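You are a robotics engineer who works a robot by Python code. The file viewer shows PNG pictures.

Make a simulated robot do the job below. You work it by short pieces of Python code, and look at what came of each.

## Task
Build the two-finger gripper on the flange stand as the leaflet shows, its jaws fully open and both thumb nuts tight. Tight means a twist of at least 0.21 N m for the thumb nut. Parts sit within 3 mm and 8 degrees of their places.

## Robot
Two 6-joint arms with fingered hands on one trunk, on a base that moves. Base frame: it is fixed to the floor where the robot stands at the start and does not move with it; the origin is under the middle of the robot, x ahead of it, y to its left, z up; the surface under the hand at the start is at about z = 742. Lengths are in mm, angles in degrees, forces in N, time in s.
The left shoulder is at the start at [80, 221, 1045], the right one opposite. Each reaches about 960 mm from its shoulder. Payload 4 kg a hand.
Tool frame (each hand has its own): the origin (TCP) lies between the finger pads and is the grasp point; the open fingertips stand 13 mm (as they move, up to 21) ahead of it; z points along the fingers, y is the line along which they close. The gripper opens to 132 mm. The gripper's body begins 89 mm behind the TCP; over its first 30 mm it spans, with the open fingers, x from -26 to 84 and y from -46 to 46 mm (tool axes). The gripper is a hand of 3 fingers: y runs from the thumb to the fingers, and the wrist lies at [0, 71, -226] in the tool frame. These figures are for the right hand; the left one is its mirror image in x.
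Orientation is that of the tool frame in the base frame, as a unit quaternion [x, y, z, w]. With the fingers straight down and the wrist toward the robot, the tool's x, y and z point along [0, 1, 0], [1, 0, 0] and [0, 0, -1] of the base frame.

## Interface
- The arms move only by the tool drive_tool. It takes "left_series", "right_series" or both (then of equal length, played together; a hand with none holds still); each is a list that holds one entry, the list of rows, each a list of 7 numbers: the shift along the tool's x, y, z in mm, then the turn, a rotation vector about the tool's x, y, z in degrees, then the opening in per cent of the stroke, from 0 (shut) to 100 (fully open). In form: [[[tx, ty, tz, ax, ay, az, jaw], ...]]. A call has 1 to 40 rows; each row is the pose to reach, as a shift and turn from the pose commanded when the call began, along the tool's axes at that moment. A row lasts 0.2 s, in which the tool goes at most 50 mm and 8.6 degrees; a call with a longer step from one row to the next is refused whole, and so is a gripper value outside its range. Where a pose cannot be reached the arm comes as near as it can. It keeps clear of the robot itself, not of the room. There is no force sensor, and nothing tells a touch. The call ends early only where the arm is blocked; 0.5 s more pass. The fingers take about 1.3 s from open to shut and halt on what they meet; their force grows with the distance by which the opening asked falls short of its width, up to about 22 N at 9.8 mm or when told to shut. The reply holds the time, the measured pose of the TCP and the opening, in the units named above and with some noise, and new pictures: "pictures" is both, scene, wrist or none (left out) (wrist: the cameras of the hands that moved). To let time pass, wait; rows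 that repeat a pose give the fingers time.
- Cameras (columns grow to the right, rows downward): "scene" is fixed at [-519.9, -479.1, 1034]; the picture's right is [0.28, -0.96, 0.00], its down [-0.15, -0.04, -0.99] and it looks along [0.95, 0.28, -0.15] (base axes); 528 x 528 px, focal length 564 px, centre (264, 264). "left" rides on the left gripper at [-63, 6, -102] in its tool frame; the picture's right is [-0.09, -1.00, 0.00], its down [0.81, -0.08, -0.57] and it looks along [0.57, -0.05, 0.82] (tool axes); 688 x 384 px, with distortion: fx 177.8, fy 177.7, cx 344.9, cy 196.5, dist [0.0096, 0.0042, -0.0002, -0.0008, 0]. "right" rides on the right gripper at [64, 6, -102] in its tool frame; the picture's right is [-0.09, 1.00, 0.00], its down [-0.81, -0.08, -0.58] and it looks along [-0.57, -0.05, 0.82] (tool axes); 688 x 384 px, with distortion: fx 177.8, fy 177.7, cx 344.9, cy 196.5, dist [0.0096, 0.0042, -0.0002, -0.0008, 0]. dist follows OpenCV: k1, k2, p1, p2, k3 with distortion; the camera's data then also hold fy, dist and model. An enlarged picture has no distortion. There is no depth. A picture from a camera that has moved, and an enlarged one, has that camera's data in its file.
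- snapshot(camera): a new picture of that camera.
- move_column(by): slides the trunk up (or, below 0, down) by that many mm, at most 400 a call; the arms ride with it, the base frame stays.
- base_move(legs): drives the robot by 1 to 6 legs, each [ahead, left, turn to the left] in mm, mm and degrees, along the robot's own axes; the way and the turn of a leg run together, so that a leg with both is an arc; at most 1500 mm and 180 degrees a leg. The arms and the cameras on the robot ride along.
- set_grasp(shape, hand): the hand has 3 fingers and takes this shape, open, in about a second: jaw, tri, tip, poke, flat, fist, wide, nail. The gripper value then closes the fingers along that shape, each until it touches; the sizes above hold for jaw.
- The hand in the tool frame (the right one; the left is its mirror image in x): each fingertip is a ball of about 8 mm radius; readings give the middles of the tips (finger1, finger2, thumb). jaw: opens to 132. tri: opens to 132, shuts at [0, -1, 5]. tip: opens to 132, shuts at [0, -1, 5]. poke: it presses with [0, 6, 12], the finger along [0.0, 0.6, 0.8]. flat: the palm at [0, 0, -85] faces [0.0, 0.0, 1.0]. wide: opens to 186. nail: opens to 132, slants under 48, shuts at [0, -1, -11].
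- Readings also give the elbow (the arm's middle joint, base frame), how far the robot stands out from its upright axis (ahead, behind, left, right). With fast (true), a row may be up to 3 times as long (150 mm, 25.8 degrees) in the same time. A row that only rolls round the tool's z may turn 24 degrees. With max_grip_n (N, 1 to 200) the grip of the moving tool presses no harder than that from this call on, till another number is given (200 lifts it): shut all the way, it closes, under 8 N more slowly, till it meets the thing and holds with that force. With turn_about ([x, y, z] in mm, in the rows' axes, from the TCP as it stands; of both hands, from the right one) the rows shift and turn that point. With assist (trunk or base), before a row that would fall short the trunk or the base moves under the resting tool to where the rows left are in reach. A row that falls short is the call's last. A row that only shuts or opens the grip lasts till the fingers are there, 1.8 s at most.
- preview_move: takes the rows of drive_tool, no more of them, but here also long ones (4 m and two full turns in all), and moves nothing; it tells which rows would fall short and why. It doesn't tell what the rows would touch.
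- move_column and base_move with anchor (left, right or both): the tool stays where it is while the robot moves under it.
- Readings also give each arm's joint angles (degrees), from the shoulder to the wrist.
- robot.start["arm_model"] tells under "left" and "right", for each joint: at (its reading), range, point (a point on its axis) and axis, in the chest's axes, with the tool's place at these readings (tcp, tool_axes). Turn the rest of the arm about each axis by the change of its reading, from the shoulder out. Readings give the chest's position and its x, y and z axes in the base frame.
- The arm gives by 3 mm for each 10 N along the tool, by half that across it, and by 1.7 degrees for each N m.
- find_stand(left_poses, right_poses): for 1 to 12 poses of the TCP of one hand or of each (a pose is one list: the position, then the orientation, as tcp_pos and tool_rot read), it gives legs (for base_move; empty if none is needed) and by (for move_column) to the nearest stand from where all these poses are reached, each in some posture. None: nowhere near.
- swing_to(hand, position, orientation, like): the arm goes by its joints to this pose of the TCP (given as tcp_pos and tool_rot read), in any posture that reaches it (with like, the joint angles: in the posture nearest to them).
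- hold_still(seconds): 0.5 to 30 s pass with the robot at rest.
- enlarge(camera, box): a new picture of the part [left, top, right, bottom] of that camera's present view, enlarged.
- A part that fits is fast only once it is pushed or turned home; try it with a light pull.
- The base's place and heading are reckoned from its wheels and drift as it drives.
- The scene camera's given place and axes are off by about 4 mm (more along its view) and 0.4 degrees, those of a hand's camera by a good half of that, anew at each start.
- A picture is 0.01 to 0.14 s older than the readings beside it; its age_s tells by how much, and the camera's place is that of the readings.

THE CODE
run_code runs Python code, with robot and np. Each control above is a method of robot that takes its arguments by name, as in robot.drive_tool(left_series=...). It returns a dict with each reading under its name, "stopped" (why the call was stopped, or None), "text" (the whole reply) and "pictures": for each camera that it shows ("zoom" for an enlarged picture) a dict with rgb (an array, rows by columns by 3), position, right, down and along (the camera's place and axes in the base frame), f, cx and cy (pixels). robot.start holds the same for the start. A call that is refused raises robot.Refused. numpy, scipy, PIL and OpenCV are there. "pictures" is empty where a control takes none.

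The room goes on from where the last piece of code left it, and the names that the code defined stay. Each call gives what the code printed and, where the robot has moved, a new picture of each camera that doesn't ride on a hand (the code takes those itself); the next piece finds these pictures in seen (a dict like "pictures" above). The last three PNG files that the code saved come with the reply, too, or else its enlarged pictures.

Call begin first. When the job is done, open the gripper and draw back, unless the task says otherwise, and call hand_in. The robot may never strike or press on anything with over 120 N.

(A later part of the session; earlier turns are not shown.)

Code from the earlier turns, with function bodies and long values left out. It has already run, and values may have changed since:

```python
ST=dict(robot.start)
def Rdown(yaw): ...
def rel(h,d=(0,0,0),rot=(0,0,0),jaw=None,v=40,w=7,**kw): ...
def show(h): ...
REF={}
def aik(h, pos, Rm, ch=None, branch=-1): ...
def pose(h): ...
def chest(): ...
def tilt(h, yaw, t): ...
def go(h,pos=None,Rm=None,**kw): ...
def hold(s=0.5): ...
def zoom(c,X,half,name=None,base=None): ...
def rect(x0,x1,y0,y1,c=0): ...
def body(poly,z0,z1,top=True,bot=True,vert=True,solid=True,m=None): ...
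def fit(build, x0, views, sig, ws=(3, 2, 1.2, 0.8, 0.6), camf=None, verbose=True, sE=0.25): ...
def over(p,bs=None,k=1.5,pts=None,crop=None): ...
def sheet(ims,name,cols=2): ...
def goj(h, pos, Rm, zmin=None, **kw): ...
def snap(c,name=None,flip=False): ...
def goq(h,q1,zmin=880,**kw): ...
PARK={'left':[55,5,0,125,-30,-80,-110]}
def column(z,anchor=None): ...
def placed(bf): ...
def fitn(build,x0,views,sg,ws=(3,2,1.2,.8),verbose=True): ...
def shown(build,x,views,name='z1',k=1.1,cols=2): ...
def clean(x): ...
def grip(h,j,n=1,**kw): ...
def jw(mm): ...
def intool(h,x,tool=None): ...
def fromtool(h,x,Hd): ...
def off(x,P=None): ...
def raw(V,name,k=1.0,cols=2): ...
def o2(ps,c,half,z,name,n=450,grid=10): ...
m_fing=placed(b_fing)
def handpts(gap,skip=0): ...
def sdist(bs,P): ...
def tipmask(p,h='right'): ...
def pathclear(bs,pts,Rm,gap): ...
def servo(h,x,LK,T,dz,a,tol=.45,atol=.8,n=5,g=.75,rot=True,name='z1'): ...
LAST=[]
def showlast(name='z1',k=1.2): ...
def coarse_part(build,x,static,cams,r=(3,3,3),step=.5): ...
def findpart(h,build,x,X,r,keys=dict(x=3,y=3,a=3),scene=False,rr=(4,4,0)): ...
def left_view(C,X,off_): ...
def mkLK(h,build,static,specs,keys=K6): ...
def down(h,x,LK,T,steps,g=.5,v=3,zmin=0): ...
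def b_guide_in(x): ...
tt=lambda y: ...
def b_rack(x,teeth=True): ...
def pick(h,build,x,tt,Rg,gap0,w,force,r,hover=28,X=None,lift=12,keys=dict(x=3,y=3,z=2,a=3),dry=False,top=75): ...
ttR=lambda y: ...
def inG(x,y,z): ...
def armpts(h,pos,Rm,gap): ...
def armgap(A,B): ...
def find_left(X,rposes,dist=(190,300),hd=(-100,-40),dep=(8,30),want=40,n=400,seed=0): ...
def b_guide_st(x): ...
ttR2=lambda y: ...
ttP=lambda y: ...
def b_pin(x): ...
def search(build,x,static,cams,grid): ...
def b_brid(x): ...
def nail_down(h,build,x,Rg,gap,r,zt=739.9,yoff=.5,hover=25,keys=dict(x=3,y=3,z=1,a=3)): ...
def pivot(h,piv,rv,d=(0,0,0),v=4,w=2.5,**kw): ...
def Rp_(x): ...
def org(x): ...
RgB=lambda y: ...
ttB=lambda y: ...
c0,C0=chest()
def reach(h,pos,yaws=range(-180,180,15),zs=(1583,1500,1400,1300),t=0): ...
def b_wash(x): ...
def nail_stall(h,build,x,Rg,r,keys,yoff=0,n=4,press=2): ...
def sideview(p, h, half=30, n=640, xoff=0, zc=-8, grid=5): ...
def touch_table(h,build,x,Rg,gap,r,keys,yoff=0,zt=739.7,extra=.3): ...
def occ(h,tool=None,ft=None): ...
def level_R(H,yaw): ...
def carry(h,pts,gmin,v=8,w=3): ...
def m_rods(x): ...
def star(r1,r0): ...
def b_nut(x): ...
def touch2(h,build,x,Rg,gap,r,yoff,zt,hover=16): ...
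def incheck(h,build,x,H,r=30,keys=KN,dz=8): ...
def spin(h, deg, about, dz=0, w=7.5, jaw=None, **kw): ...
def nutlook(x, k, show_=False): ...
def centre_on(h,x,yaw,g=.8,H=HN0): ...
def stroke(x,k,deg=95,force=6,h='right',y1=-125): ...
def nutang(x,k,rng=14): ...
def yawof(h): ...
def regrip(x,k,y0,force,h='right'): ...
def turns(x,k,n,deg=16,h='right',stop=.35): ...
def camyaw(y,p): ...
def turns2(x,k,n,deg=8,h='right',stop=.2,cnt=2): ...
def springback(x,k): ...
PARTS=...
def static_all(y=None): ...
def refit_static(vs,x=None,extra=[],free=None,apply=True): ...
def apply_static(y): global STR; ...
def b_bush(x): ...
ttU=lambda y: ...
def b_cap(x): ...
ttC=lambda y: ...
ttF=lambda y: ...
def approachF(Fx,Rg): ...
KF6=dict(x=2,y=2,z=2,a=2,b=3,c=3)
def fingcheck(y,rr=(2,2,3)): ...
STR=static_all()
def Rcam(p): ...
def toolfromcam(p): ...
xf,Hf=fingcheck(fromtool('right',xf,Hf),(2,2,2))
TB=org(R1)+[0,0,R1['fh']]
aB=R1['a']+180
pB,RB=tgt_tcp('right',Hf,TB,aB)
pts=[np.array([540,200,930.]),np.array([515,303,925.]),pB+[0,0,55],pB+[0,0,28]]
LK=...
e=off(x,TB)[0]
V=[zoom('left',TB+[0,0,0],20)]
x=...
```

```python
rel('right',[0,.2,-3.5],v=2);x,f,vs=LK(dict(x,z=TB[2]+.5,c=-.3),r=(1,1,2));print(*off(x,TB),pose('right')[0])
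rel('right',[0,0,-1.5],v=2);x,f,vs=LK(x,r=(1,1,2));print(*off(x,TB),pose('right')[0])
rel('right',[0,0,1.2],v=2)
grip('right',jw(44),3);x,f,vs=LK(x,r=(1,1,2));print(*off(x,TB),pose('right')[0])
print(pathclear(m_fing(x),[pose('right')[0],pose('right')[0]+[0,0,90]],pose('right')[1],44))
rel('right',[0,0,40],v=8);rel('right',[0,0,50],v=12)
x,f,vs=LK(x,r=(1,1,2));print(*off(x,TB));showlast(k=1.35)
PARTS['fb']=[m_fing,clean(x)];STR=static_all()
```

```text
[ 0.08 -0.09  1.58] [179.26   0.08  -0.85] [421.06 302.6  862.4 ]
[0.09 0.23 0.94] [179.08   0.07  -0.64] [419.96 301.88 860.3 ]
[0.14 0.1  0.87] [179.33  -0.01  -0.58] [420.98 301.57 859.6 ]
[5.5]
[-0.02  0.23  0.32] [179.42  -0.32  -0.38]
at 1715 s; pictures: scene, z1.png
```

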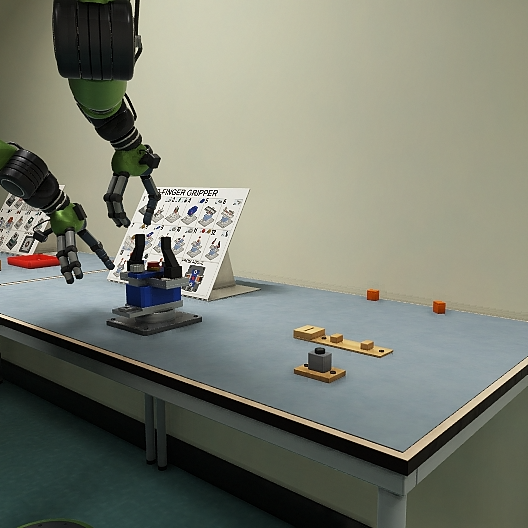

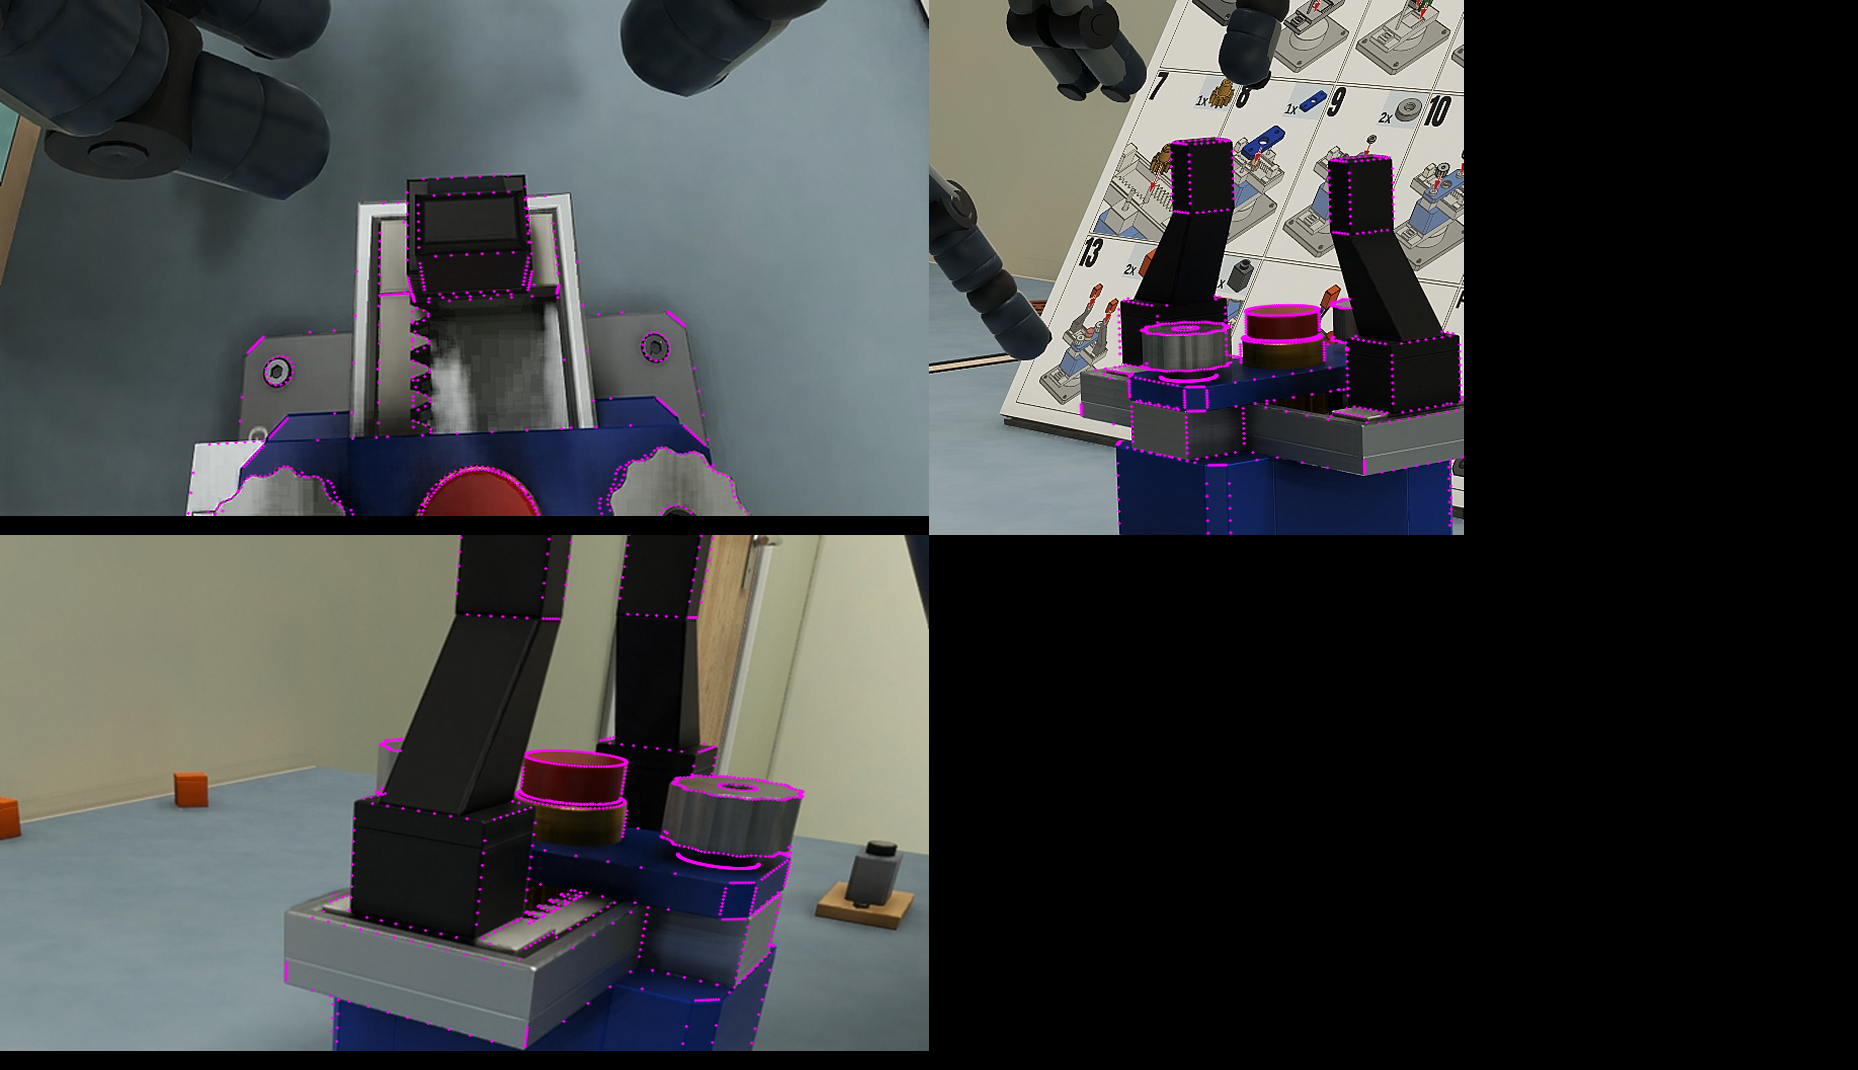

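```python
F_=REF['right'];print(np.hypot(F_['ua'][0],F_['ua'][2]),np.hypot(F_['fa'][0],F_['fa'][2]))
def reach2(pos,cfgs,zs):
    for z in zs:
        out=[]
        for yw,t in cfgs:
            q,m,el=aik('right',pos,tilt('right',yw,t),(np.array([c0[0],c0[1],z]),C0))
            out.append((yw,t,round(m),None if el is None else el.round().tolist()))
        print(z,out)
reach2([899,20,762],[(90,0),(90,10),(90,20)],(1300,1250,1200,1150))
reach2([873,-150,762],[(90,0),(135,0),(180,0),(-135,0)],(1300,1250,1200,1150))
raw([zoom('scene',[899,20,755],25),zoom('scene',[873,-150,755],25)],'z1',2)
```

```text
376.87386587406735 344.1144875337302
1300 [(90, 0, -69, None), (90, 10, -35, None), (90, 20, 33, [490.0, 83.0, 1066.0])]
1250 [(90, 0, -50, None), (90, 10, 23, [527.0, 83.0, 1072.0]), (90, 20, 38, [479.0, 83.0, 1002.0])]
1200 [(90, 0, -34, None), (90, 10, 29, [516.0, 83.0, 1003.0]), (90, 20, 32, [479.0, 83.0, 952.0])]
1150 [(90, 0, -22, None), (90, 10, 23, [517.0, 83.0, 955.0]), (90, 20, 26, [484.0, 83.0, 908.0])]
1300 [(90, 0, -62, None), (135, 0, -22, None), (180, 0, 18, [502.0, -38.0, 1115.0]), (-135, 0, -53, None)]
1250 [(90, 0, -42, None), (135, 0, 29, [495.0, -8.0, 1038.0]), (180, 0, 18, [482.0, -31.0, 1031.0]), (-135, 0, -33, None)]
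1200 [(90, 0, -26, None), (135, 0, 25, [492.0, -7.0, 983.0]), (180, 0, 15, [480.0, -30.0, 977.0]), (-135, 0, 21, [514.0, -64.0, 1058.0])]
1150 [(90, 0, 26, [539.0, -3.0, 1017.0]), (135, 0, 22, [495.0, -8.0, 938.0]), (180, 0, 13, [484.0, -32.0, 933.0]), (-135, 0, 34, [508.0, -62.0, 991.0])]
at 1715 s; pictures: z1.png
```

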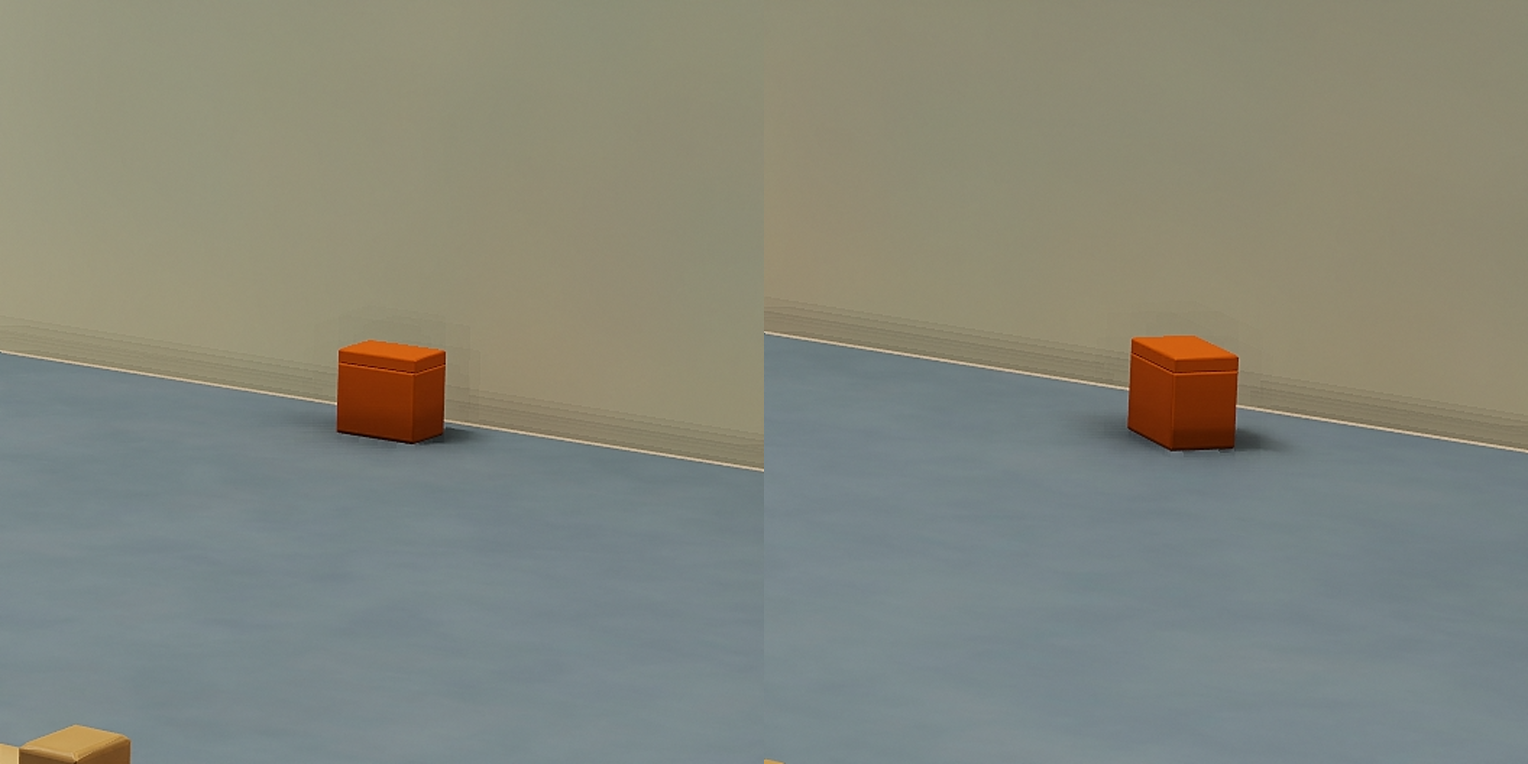

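```python
def armclear(pos,Rm,tz=None,gap=40):
    ch=chest() if tz is None else (np.array([c0[0],c0[1],tz]),C0)
    q,m,el=aik('right',pos,Rm,ch)
    if el is None: return None
    w=np.array(pos)+Rm@np.array([0,71,-226]);sh=ch[0]+ch[1]@REF['right']['sh']
    E=np.array([np.r_[w+(el-w)*s,55+20*(s>.75)] for s in np.linspace(0,1,12)]+[np.r_[el+(sh-el)*s,70] for s in np.linspace(0,1,10)])
    return round(m),round(float((sdist(STR,E[:,:3])-E[:,3]).min())),el.round().tolist()
for p_,yw,tz in (([650,0,1000],135,1583),([650,0,850],135,1430),([760,-110,1000],140,1430),([760,-110,820],140,1250),([860,-140,820],140,1250),([873,-150,762],140,1250)): print(p_,armclear(p_,Rdown(yw),tz))
rel('right',[0,0,25],v=15);go('right',[540,220,990],Rdown(155),v=30);go('right',[650,0,1000],Rdown(135),v=30,jaw=jw(34))
go('left',[470,470,960],tilt('left',-130,5));go('left',[490,640,1060],tilt('left',-115,5));goq('left',PARK['left'])
column(1430);go('right',[780,-115,1000],Rdown(140),v=30);column(1255);show('right')
go('right',[850,-145,815],Rdown(140),v=20);hold(.5)
P2=np.array([873,-150,752.]);VP=[tipmask(zoom('right',P2,45)),tipmask(zoom('scene',P2,25))]
raw(VP,'z1',1.2);o2(VP[:1],[885,-150],55,763.5,'z2',n=660,grid=10)
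```

```text
[650, 0, 1000] (37, 258, [257.0, 72.0, 1211.0])
[650, 0, 850] (36, 136, [257.0, 72.0, 1059.0])
[760, -110, 1000] (15, 186, [392.0, 22.0, 1114.0])
[760, -110, 820] (15, 90, [392.0, 22.0, 934.0])
[860, -140, 820] (18, 149, [476.0, -2.0, 1012.0])
[873, -150, 762] (23, 168, [491.0, -10.0, 1033.0])
goq box [ 396.  636. 1060.] [ 549. 1127. 1364.]
right [ 780.26 -113.42  827.5 ] yaw 139.7 z [-0.004, -0.001, -1.0] gap 33.7 q [  15.8   29.9    0.    83.8  -16.1  -77.1 -156.7] t 1735.7
at 1738 s; pictures: scene, z1.png, z2.png
```

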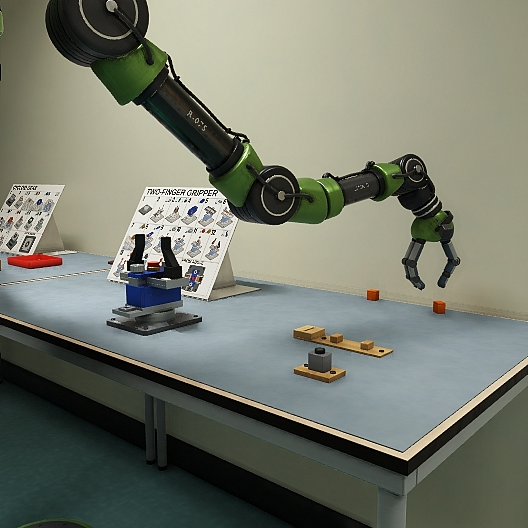

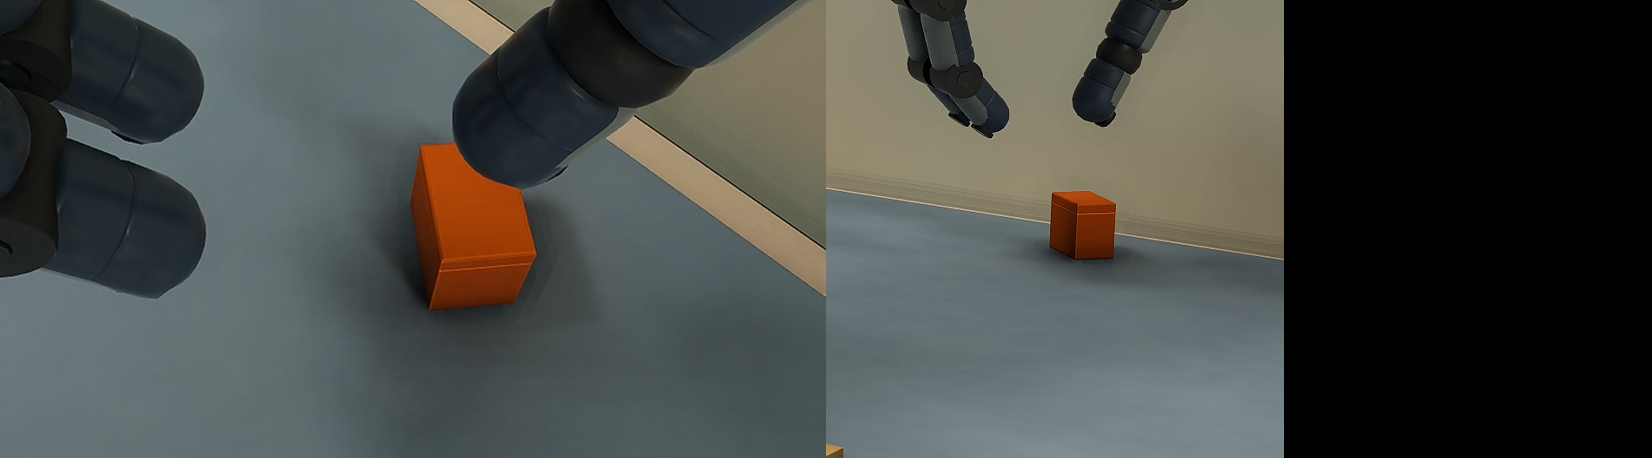

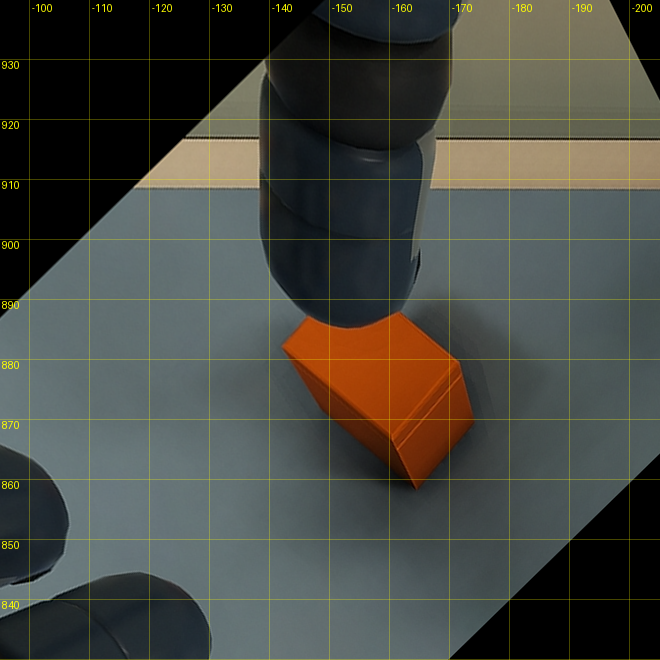

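```python
def b_pad(x): return [body(rect(-x['l'],x['l'],-x['w'],x['w']),0,x['h'],m=8)]
m_pad=placed(b_pad)
x=dict(x=881,y=-156.3,z=741.5,a=50,l=12,w=8.3,h=22)
x=coarse_part(m_pad,x,[],VP[:1],(3,3,0))
XP=fitn(m_pad,x,VP,dict(x=2,y=2,z=.5,a=3,l=1,w=1,h=1.5),ws=(2,1.5,1,.7));shown(m_pad,XP,VP,'z1',1.3);PAD=clean(XP)
def wallclear(pos,Rm,gap):
    H=handpts(gap);P=H[:,:3]@Rm.T+pos;d=932-P[:,0]-H[:,3];return round(d.min(),1),H[d.argmin(),:3].round()
for t in (0,8,14,20):
    Rg=tilt('right',PAD['a']+90,t);p_=org(PAD)+[0,0,14]-Rg[:,2]*4.5
    print(t,wallclear(p_,Rg,27),wallclear(p_,Rg,12),armclear(p_,Rg))
```

```text
fit {'x': (880.22, 0.69), 'y': (-157.09, 0.61), 'z': (741.48, 0.48), 'a': (49.44, 0.69), 'l': (11.98, 0.26), 'w': (8.51, 0.12), 'h': (23.54, 0.28)} n [62, 72] med [0.03, 0.05]
0 (np.float64(3.4), array([  0., -51., -42.])) (np.float64(5.7), array([  0., -48., -41.])) (25, 189, [504.0, -15.0, 1058.0])
8 (np.float64(7.6), array([  0., -51., -42.])) (np.float64(9.8), array([  0., -48., -41.])) (21, 179, [484.0, -24.0, 1034.0])
14 (np.float64(10.7), array([  0., -51., -42.])) (np.float64(12.9), array([  0., -48., -41.])) (18, 177, [472.0, -30.0, 1022.0])
20 (np.float64(13.7), array([  0., -51., -42.])) (np.float64(15.9), array([  0., -48., -41.])) (15, 177, [461.0, -37.0, 1013.0])
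at 1738 s; pictures: z1.png
```

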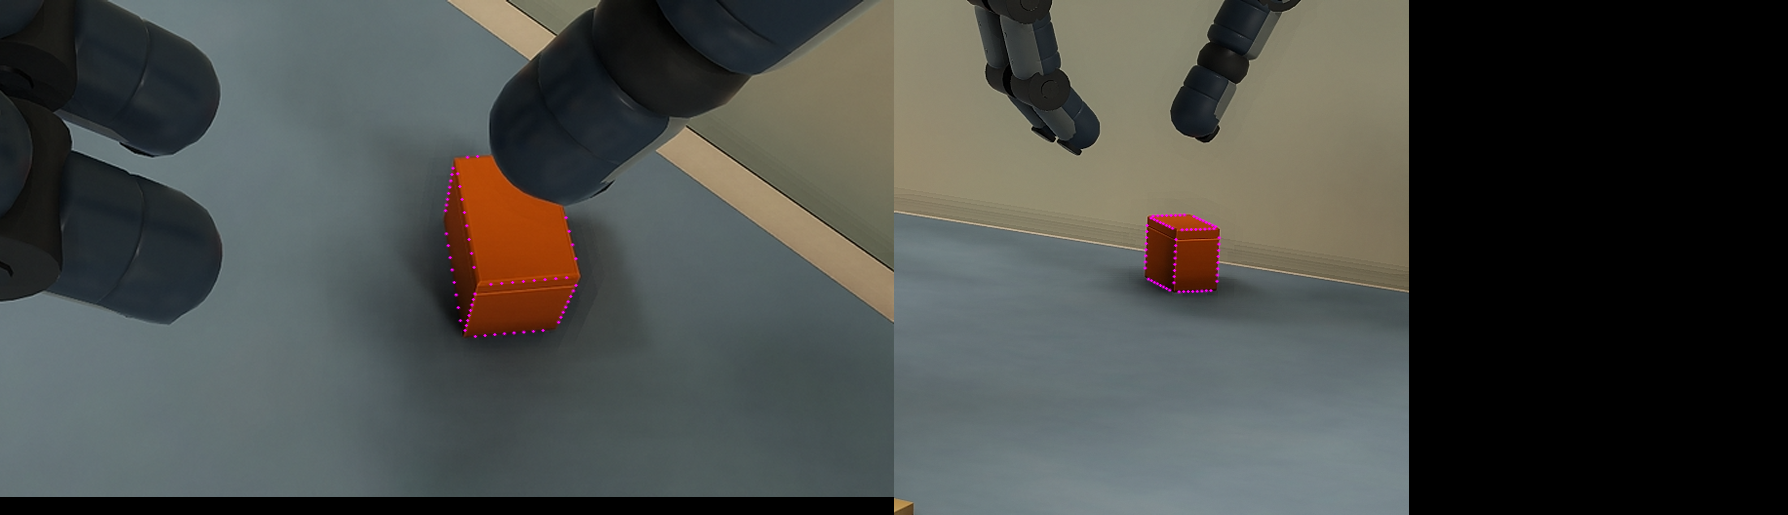

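```python
print([round(aik('right',[417,t_,z],tilt('right',-90,12),(np.array([c0[0],c0[1],1583]),C0))[1]) for t_ in (200,285) for z in (920,970)])
KP=dict(x=3,y=3,z=1.5,a=3)
def approachP(Px,Rg,gap,hc=15):
    tt=lambda y: org(y)+[0,0,hc]-Rg[:,2]*4.5+Rg[:,1]*.5;X=org(Px)+[0,0,14]
    def aim2(y,rr=(3,3,1)):
        y=findpart('right',m_pad,y,X,35,KP,rr);return y,tt(y)-toolfromcam(LAST[2][0])[0]
    go('right',tt(Px)+[-3,0,32],Rg,v=12,jaw=jw(gap))
    y,d=aim2(Px,(4,4,1));print(d);rel('right',d+[0,0,12],v=6)
    y,d=aim2(y);print(d);rel('right',d*[.7,.7,.9],v=3)
    for i in range(3):
        y,d=aim2(y);print(d,pose('right')[0])
        if np.linalg.norm(d)<1.1: break
        rel('right',d*.55,v=3)
    return y
Rg=tilt('right',PAD['a']+90,12)
y=approachP(PAD,Rg,28);showlast();raw([zoom('scene',org(PAD)+[0,0,25],40)],'z2',1.5)
```

```text
[28, 21, 38, 31]
fit {'x': (879.58, 0.48), 'y': (-156.25, 0.45), 'z': (741.3, 0.9), 'a': (49.57, 1.01)} n [56] med [0.05]
[  3.32  -0.28 -30.69]
fit {'x': (879.6, 0.49), 'y': (-156.53, 0.49), 'z': (741.11, 0.82), 'a': (49.57, 1.01)} n [56] med [0.05]
[  0.    -0.35 -13.47]
fit {'x': (880.49, 0.52), 'y': (-154.75, 0.52), 'z': (740.52, 0.76), 'a': (49.57, 1.02)} n [56] med [0.05]
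[ 0.55  0.07 -1.12] [ 879.23 -158.73  762.  ]
fit {'x': (881.05, 0.5), 'y': (-155.48, 0.49), 'z': (741.32, 0.74), 'a': (49.6, 1.05)} n [56] med [0.06]
[ 1.07  0.04 -0.11] [ 879.28 -157.61  759.5 ]
at 1743 s; pictures: scene, z1.png, z2.png
```

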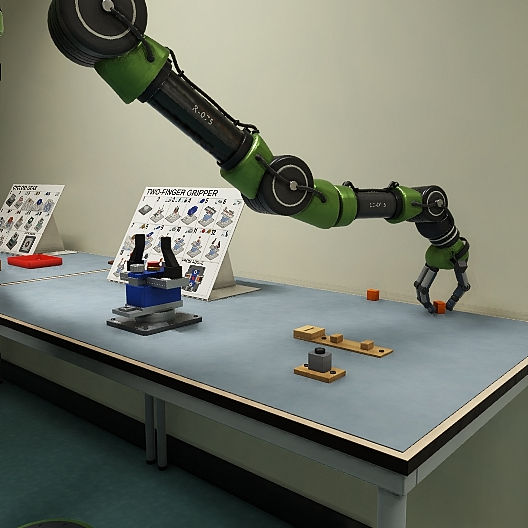

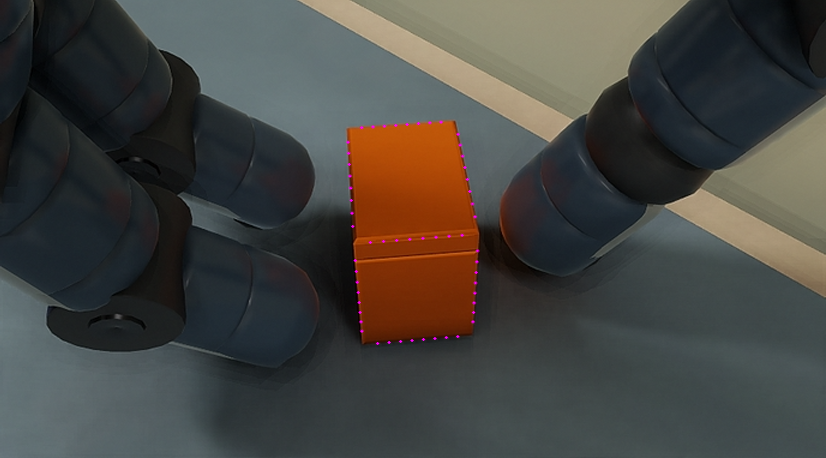

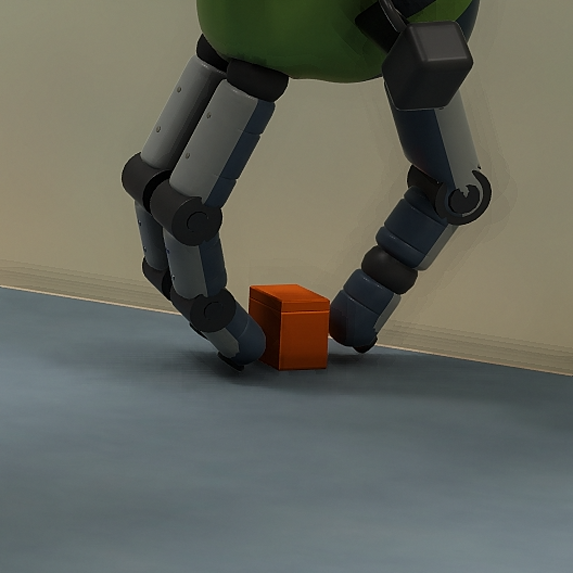

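```python
rel('right',[.6,-.5,0],v=3)
grip('right',0,2,max_grip_n=7);print(ST['right_finger_gap'],ST['right_fingertips'])
rel('right',[-3,0,14],v=5);hold(.5)
KP6=dict(x=2,y=2,z=2,a=3,b=4,c=4)
def padcheck(y,rr=(2,2,2)):
    X=org(y)+[0,0,12];vs=[tipmask(zoom('right',X,35)),tipmask(zoom('scene',X+[0,0,8],30))]
    y=coarse_part(m_pad,clean(y),[],vs[:1],rr);y=fit(m_pad,y,vs[:1],KP6,ws=(1.5,1,.7));LAST[:]=[m_pad,y,vs];H=intool('right',y,toolfromcam(vs[0]));print('in hand',H[0],H[1][:,2],H[1][:,0],ST['right_finger_gap']);return clean(y),H
xp,Hp=padcheck(dict(y,x=y['x']-3,z=755,b=0,c=0),(3,3,3));showlast(k=1.3)
```

```text
14.1 [[12.2, 15.4, 4.7], [-11.9, 15.2, 5.1], [0.1, -15.1, 4.3]]
fit {'x': (875.72, 0.78), 'y': (-157.2, 0.62), 'z': (755.15, 0.81), 'a': (51.28, 1.35), 'b': (0.21, 1.0), 'c': (-1.95, 1.62)} n [49] med [0.05]
in hand [ 3.59 -0.93 18.74] [-0.21  0.04 -0.98] [-0.98  0.02  0.21] 14.0
at 1746 s; pictures: scene, z1.png
```

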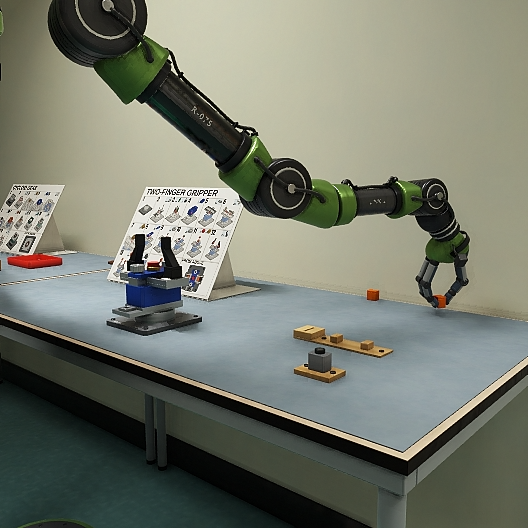

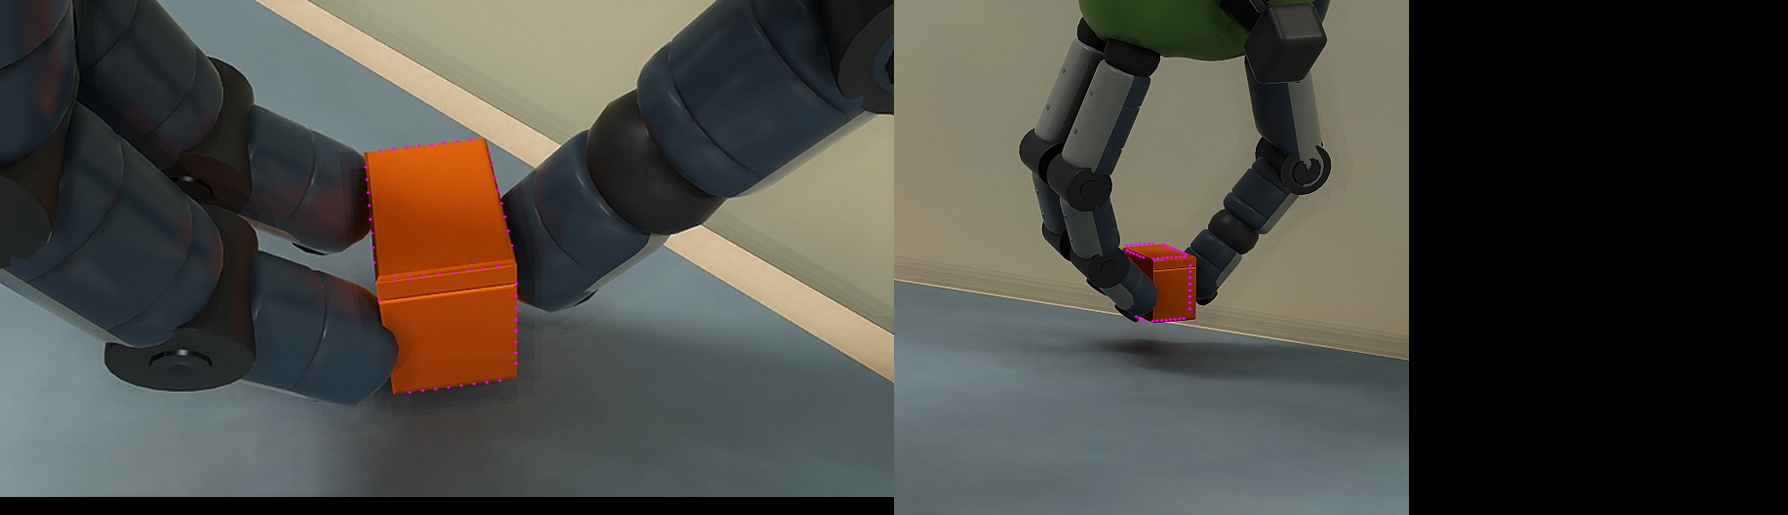

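```python
carry('right',[([795,-120,800],tilt('right',135,6))],10,v=14)
column(1380);carry('right',[([690,-10,830],Rdown(125))],10,v=14)
column(1460);carry('right',[([640,40,830],Rdown(125))],10,v=14)
goj('right',[640,40,830],Rdown(-85),zmin=800,w=5);print(ST['right_finger_gap'])
assert ST['right_finger_gap']>10
column(1583)
xp,Hp=padcheck(fromtool('right',xp,Hp));showlast(k=1.3)
FB=PARTS['fb'][1];FA=PARTS['fa'][1]
def topof(F): return org(F)+Rp_(F)@np.array([0,F['ty_'],F['t1']])
print(topof(FA),topof(FB))
carry('right',[([540,230,1010],tilt('right',-80,12))],10,v=16)
left_view([322,488,930],[430,285,935],-8)
```

```text
at [ 795 -120  800] gap 14.0
at [690 -10 830] gap 14.7
at [640  40 830] gap 15.0
goj box [640.  27. 825.] [733.  88. 844.] tilt 45
15.0
fit {'x': (640.26, 0.58), 'y': (42.38, 0.54), 'z': (933.63, 0.87), 'a': (-173.35, 1.33), 'b': (12.49, 0.96), 'c': (-2.09, 1.61)} n [52] med [0.02]
in hand [ 3.38 -1.17 18.69] [-0.22  0.05 -0.97] [-0.97  0.03  0.22] 15.8
[416.94 200.04 919.23] [418.89 285.05 919.03]
at [ 540  230 1010] gap 15.9
Traceback (most recent call last):
  File "code245", line 12, in <module>
    left_view([322,488,930],[430,285,935],-8)
    ~~~~~~~~~^^^^^^^^^^^^^^^^^^^^^^^^^^^^^^^^
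  File "code86", line 7, in left_view
    go('left',pL,RL,v=25);show('left')
    ~~^^^^^^^^^^^^^^^^^^^
  File "code16", line 12, in go
    if m<0.5 or j>40: raise Exception(f'path bad {m} {j} {q}')
                      ^^^^^^^^^^^^^^^^^^^^^^^^^^^^^^^^^^^^^^^^
Exception: path bad 24.6 44.1 [ -17.42  -41.36    0.     99.   -120.5    -3.52    2.4 ]
at 1780 s; pictures: scene, z1.png
```

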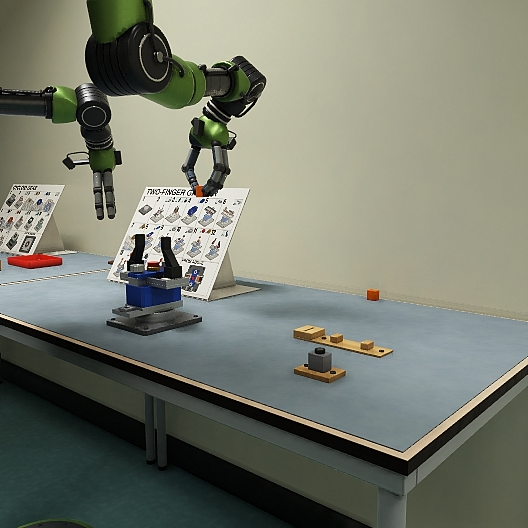

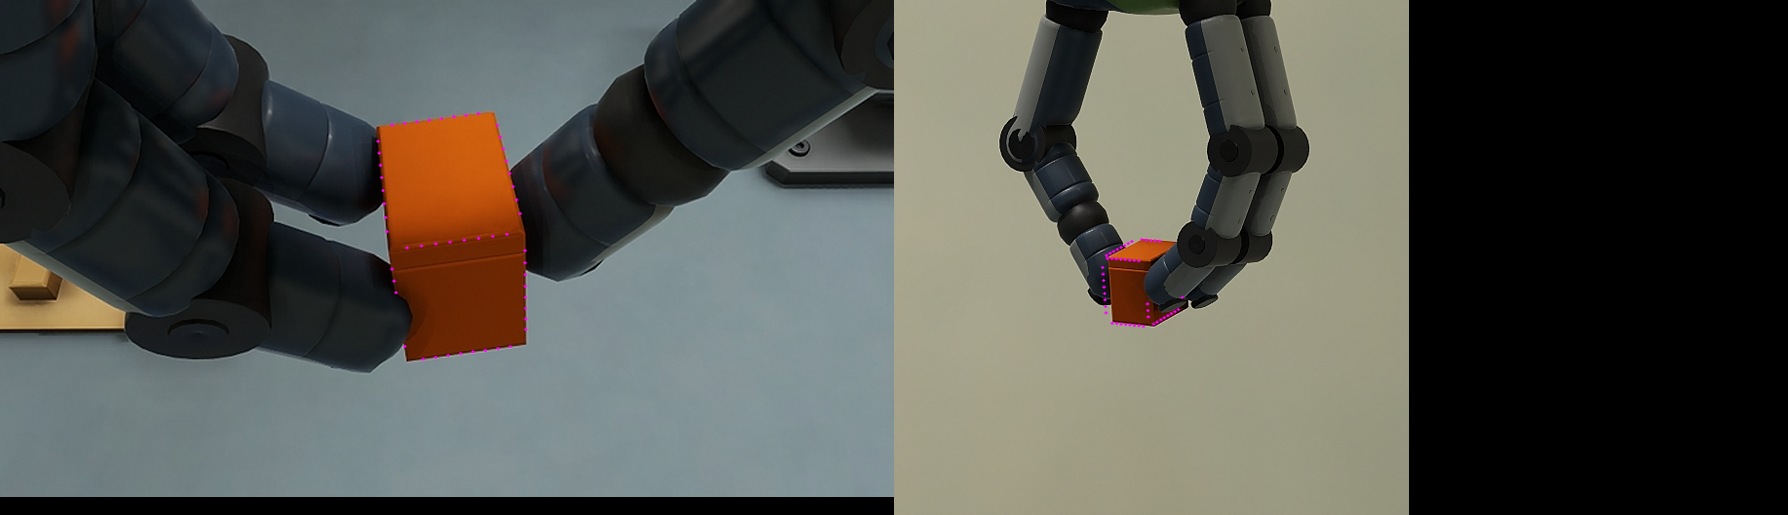

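```python
import inspect
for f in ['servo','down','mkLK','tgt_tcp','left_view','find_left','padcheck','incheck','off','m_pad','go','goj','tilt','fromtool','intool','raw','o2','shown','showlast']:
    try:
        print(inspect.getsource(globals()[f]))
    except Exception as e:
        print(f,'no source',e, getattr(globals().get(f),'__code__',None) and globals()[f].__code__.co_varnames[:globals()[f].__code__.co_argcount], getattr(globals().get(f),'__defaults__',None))
show()
print(xp,Hp)
```

```text
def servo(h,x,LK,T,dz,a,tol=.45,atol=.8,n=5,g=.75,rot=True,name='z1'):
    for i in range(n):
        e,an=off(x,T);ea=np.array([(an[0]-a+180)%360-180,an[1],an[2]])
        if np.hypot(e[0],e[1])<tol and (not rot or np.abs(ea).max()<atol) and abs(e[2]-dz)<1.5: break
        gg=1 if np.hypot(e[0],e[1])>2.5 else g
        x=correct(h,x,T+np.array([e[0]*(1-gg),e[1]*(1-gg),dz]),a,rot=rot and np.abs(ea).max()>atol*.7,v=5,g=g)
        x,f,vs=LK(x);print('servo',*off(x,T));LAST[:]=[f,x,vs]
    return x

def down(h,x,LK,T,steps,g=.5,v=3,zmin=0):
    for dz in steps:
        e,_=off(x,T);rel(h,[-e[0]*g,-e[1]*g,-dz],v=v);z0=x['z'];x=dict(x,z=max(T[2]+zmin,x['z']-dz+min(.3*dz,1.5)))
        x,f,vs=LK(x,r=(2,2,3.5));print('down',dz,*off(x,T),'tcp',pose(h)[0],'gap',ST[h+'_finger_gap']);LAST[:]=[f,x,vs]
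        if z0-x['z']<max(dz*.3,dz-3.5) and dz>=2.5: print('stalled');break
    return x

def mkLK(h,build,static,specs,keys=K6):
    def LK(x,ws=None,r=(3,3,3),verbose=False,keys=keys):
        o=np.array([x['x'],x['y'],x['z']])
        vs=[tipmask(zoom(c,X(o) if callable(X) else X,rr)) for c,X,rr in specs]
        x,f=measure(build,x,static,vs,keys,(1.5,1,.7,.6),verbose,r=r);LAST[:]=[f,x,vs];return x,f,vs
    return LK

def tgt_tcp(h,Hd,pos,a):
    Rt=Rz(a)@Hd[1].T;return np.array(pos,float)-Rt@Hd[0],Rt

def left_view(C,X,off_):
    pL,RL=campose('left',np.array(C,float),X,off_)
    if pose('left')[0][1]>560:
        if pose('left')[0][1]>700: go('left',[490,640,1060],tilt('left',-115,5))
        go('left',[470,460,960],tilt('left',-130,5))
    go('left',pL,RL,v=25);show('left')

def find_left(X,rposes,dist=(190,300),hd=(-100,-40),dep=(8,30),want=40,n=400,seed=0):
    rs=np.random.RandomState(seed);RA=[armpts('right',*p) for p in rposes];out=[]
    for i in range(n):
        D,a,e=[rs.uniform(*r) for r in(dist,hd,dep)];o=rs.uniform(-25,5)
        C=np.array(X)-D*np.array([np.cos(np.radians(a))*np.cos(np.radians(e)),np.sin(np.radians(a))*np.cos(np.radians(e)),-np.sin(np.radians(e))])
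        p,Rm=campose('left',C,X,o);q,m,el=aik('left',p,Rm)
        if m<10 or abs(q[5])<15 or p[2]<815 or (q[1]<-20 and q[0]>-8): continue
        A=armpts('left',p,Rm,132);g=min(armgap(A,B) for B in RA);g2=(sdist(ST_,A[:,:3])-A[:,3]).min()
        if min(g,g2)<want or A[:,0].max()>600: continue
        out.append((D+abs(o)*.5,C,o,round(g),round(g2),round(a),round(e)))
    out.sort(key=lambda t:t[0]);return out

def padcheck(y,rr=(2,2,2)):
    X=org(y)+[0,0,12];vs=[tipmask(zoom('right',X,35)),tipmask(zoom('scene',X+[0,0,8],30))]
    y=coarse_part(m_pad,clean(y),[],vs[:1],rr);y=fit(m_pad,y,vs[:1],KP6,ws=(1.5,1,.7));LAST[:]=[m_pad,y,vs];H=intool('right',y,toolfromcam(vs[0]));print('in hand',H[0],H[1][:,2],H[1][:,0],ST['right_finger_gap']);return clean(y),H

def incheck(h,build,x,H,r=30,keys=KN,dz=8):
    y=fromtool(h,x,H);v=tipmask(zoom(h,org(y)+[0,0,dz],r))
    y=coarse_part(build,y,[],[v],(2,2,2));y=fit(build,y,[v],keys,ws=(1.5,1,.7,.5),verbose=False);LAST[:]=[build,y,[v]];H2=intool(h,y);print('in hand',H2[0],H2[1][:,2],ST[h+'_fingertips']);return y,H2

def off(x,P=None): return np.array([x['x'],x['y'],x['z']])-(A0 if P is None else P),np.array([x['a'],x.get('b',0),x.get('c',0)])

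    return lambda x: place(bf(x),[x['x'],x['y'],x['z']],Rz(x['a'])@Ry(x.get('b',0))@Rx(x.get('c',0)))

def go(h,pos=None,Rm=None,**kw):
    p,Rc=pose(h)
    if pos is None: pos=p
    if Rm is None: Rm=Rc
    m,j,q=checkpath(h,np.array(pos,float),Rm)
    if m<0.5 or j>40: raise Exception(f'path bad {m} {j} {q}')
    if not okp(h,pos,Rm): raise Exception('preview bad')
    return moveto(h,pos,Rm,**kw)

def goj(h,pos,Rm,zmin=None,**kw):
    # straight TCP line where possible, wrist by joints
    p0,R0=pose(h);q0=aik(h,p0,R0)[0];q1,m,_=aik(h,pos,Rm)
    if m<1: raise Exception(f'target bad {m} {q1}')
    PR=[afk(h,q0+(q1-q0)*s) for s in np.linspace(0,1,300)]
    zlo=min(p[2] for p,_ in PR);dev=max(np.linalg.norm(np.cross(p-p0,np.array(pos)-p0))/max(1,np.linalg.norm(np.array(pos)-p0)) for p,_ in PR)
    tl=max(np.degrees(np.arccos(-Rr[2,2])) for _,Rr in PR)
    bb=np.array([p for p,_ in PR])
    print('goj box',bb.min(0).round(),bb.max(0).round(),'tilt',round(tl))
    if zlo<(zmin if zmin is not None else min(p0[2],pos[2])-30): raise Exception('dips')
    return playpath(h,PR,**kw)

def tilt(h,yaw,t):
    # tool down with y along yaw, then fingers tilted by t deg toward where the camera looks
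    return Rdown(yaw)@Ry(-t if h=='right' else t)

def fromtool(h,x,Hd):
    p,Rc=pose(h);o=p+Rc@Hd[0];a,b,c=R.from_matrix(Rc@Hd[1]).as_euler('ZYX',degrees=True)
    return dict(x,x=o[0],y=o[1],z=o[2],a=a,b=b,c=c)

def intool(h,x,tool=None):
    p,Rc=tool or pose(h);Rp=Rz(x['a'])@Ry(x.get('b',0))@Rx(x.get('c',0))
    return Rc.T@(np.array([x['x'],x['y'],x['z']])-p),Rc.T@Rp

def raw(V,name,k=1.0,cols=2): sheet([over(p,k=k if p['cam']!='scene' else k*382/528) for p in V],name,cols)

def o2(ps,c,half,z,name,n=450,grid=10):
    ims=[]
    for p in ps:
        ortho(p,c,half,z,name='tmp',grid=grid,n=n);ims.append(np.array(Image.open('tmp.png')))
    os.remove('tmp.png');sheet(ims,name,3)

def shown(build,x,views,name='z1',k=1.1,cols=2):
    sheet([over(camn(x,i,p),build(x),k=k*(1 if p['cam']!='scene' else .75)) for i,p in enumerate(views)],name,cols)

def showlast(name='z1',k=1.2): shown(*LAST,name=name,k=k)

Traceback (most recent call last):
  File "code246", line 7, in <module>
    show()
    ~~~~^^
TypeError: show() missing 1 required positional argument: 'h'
at 1780 s; pictures: none, as the robot has not moved
```

```python
show('right');show('left')
print(xp,Hp)
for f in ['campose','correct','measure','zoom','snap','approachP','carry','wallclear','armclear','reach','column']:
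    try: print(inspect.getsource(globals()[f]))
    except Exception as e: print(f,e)
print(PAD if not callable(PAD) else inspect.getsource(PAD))
vs=[snap('scene'),snap('right'),snap('left')]
raw(vs,'z1',k=1.3,cols=2)
```

```text
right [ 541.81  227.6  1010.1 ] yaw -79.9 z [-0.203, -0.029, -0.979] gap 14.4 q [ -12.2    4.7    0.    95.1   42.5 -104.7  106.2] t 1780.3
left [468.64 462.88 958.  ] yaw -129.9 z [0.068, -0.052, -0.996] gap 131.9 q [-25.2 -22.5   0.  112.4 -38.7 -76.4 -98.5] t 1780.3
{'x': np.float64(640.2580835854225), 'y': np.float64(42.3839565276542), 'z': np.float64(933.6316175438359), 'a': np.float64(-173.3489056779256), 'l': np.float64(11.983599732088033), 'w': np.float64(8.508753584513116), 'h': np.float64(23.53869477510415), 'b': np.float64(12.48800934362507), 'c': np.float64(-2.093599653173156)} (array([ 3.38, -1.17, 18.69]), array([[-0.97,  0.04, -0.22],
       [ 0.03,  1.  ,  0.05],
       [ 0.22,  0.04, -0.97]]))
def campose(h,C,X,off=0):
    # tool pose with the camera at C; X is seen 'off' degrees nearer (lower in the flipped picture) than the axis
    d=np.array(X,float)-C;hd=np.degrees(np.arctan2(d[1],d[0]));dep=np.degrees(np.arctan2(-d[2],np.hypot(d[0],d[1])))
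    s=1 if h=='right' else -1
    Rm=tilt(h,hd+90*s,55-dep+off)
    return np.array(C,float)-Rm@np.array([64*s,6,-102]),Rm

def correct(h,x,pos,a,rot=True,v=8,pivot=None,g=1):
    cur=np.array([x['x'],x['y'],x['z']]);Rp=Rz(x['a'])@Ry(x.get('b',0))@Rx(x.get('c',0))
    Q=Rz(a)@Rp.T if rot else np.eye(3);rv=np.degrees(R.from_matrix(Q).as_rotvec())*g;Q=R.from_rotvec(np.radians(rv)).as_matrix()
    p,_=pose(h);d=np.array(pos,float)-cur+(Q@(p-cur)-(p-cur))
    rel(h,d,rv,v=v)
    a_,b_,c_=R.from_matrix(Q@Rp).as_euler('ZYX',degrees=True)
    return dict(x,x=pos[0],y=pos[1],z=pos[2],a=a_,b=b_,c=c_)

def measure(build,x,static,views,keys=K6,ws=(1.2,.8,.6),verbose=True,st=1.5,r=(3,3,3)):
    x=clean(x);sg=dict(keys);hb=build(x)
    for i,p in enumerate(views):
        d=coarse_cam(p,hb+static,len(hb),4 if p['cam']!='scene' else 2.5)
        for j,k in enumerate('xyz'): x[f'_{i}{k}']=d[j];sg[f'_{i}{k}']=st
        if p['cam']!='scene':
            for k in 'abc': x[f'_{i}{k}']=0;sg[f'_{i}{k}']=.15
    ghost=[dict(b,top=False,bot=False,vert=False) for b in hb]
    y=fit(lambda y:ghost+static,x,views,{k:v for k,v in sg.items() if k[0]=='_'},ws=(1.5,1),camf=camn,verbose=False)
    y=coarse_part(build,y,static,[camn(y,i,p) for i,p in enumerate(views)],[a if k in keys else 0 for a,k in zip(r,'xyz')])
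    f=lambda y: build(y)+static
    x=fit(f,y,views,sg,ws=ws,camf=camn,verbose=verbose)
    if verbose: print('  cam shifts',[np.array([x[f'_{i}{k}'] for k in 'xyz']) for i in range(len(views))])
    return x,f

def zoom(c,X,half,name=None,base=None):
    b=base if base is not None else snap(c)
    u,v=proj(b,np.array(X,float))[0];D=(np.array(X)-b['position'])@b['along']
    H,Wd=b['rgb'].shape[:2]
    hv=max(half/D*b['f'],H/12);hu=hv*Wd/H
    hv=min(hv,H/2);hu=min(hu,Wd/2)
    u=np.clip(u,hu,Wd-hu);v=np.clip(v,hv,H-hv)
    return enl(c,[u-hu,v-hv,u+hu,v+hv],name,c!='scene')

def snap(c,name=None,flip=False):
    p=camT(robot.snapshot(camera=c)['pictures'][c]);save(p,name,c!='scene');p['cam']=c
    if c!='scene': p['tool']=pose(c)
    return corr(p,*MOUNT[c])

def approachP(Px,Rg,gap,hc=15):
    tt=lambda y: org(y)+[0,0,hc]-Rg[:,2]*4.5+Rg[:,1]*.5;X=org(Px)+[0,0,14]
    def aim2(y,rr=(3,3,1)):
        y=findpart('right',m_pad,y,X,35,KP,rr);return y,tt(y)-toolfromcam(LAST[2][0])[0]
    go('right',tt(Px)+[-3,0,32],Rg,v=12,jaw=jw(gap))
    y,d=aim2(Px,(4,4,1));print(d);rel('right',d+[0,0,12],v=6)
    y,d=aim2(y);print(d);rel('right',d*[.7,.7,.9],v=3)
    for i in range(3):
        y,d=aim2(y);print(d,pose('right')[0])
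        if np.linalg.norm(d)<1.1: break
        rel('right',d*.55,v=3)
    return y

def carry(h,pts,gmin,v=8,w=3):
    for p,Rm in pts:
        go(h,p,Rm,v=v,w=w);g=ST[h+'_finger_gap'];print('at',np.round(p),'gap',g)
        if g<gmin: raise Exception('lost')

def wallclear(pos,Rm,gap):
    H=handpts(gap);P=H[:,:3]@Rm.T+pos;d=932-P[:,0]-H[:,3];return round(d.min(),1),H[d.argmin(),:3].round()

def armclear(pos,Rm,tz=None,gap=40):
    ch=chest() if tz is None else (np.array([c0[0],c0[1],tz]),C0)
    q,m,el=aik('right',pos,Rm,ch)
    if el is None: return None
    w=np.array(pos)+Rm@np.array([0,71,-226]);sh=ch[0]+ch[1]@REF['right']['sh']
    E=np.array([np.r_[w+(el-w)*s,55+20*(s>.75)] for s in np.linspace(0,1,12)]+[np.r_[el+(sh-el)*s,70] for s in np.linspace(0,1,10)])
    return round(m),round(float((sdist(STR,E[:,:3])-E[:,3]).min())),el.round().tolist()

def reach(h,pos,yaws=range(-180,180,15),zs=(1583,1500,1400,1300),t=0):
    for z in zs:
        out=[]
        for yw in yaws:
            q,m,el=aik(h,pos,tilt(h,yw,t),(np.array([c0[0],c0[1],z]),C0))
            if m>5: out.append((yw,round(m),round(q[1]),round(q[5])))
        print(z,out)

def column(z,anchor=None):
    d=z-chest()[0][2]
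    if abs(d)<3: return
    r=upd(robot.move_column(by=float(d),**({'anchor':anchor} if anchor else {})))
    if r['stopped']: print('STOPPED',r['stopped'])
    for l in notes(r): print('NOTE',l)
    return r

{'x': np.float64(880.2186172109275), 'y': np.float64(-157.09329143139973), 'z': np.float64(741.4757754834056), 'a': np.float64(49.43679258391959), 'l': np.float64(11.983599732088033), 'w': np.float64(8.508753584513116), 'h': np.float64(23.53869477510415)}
at 1780 s; pictures: z1.png
```

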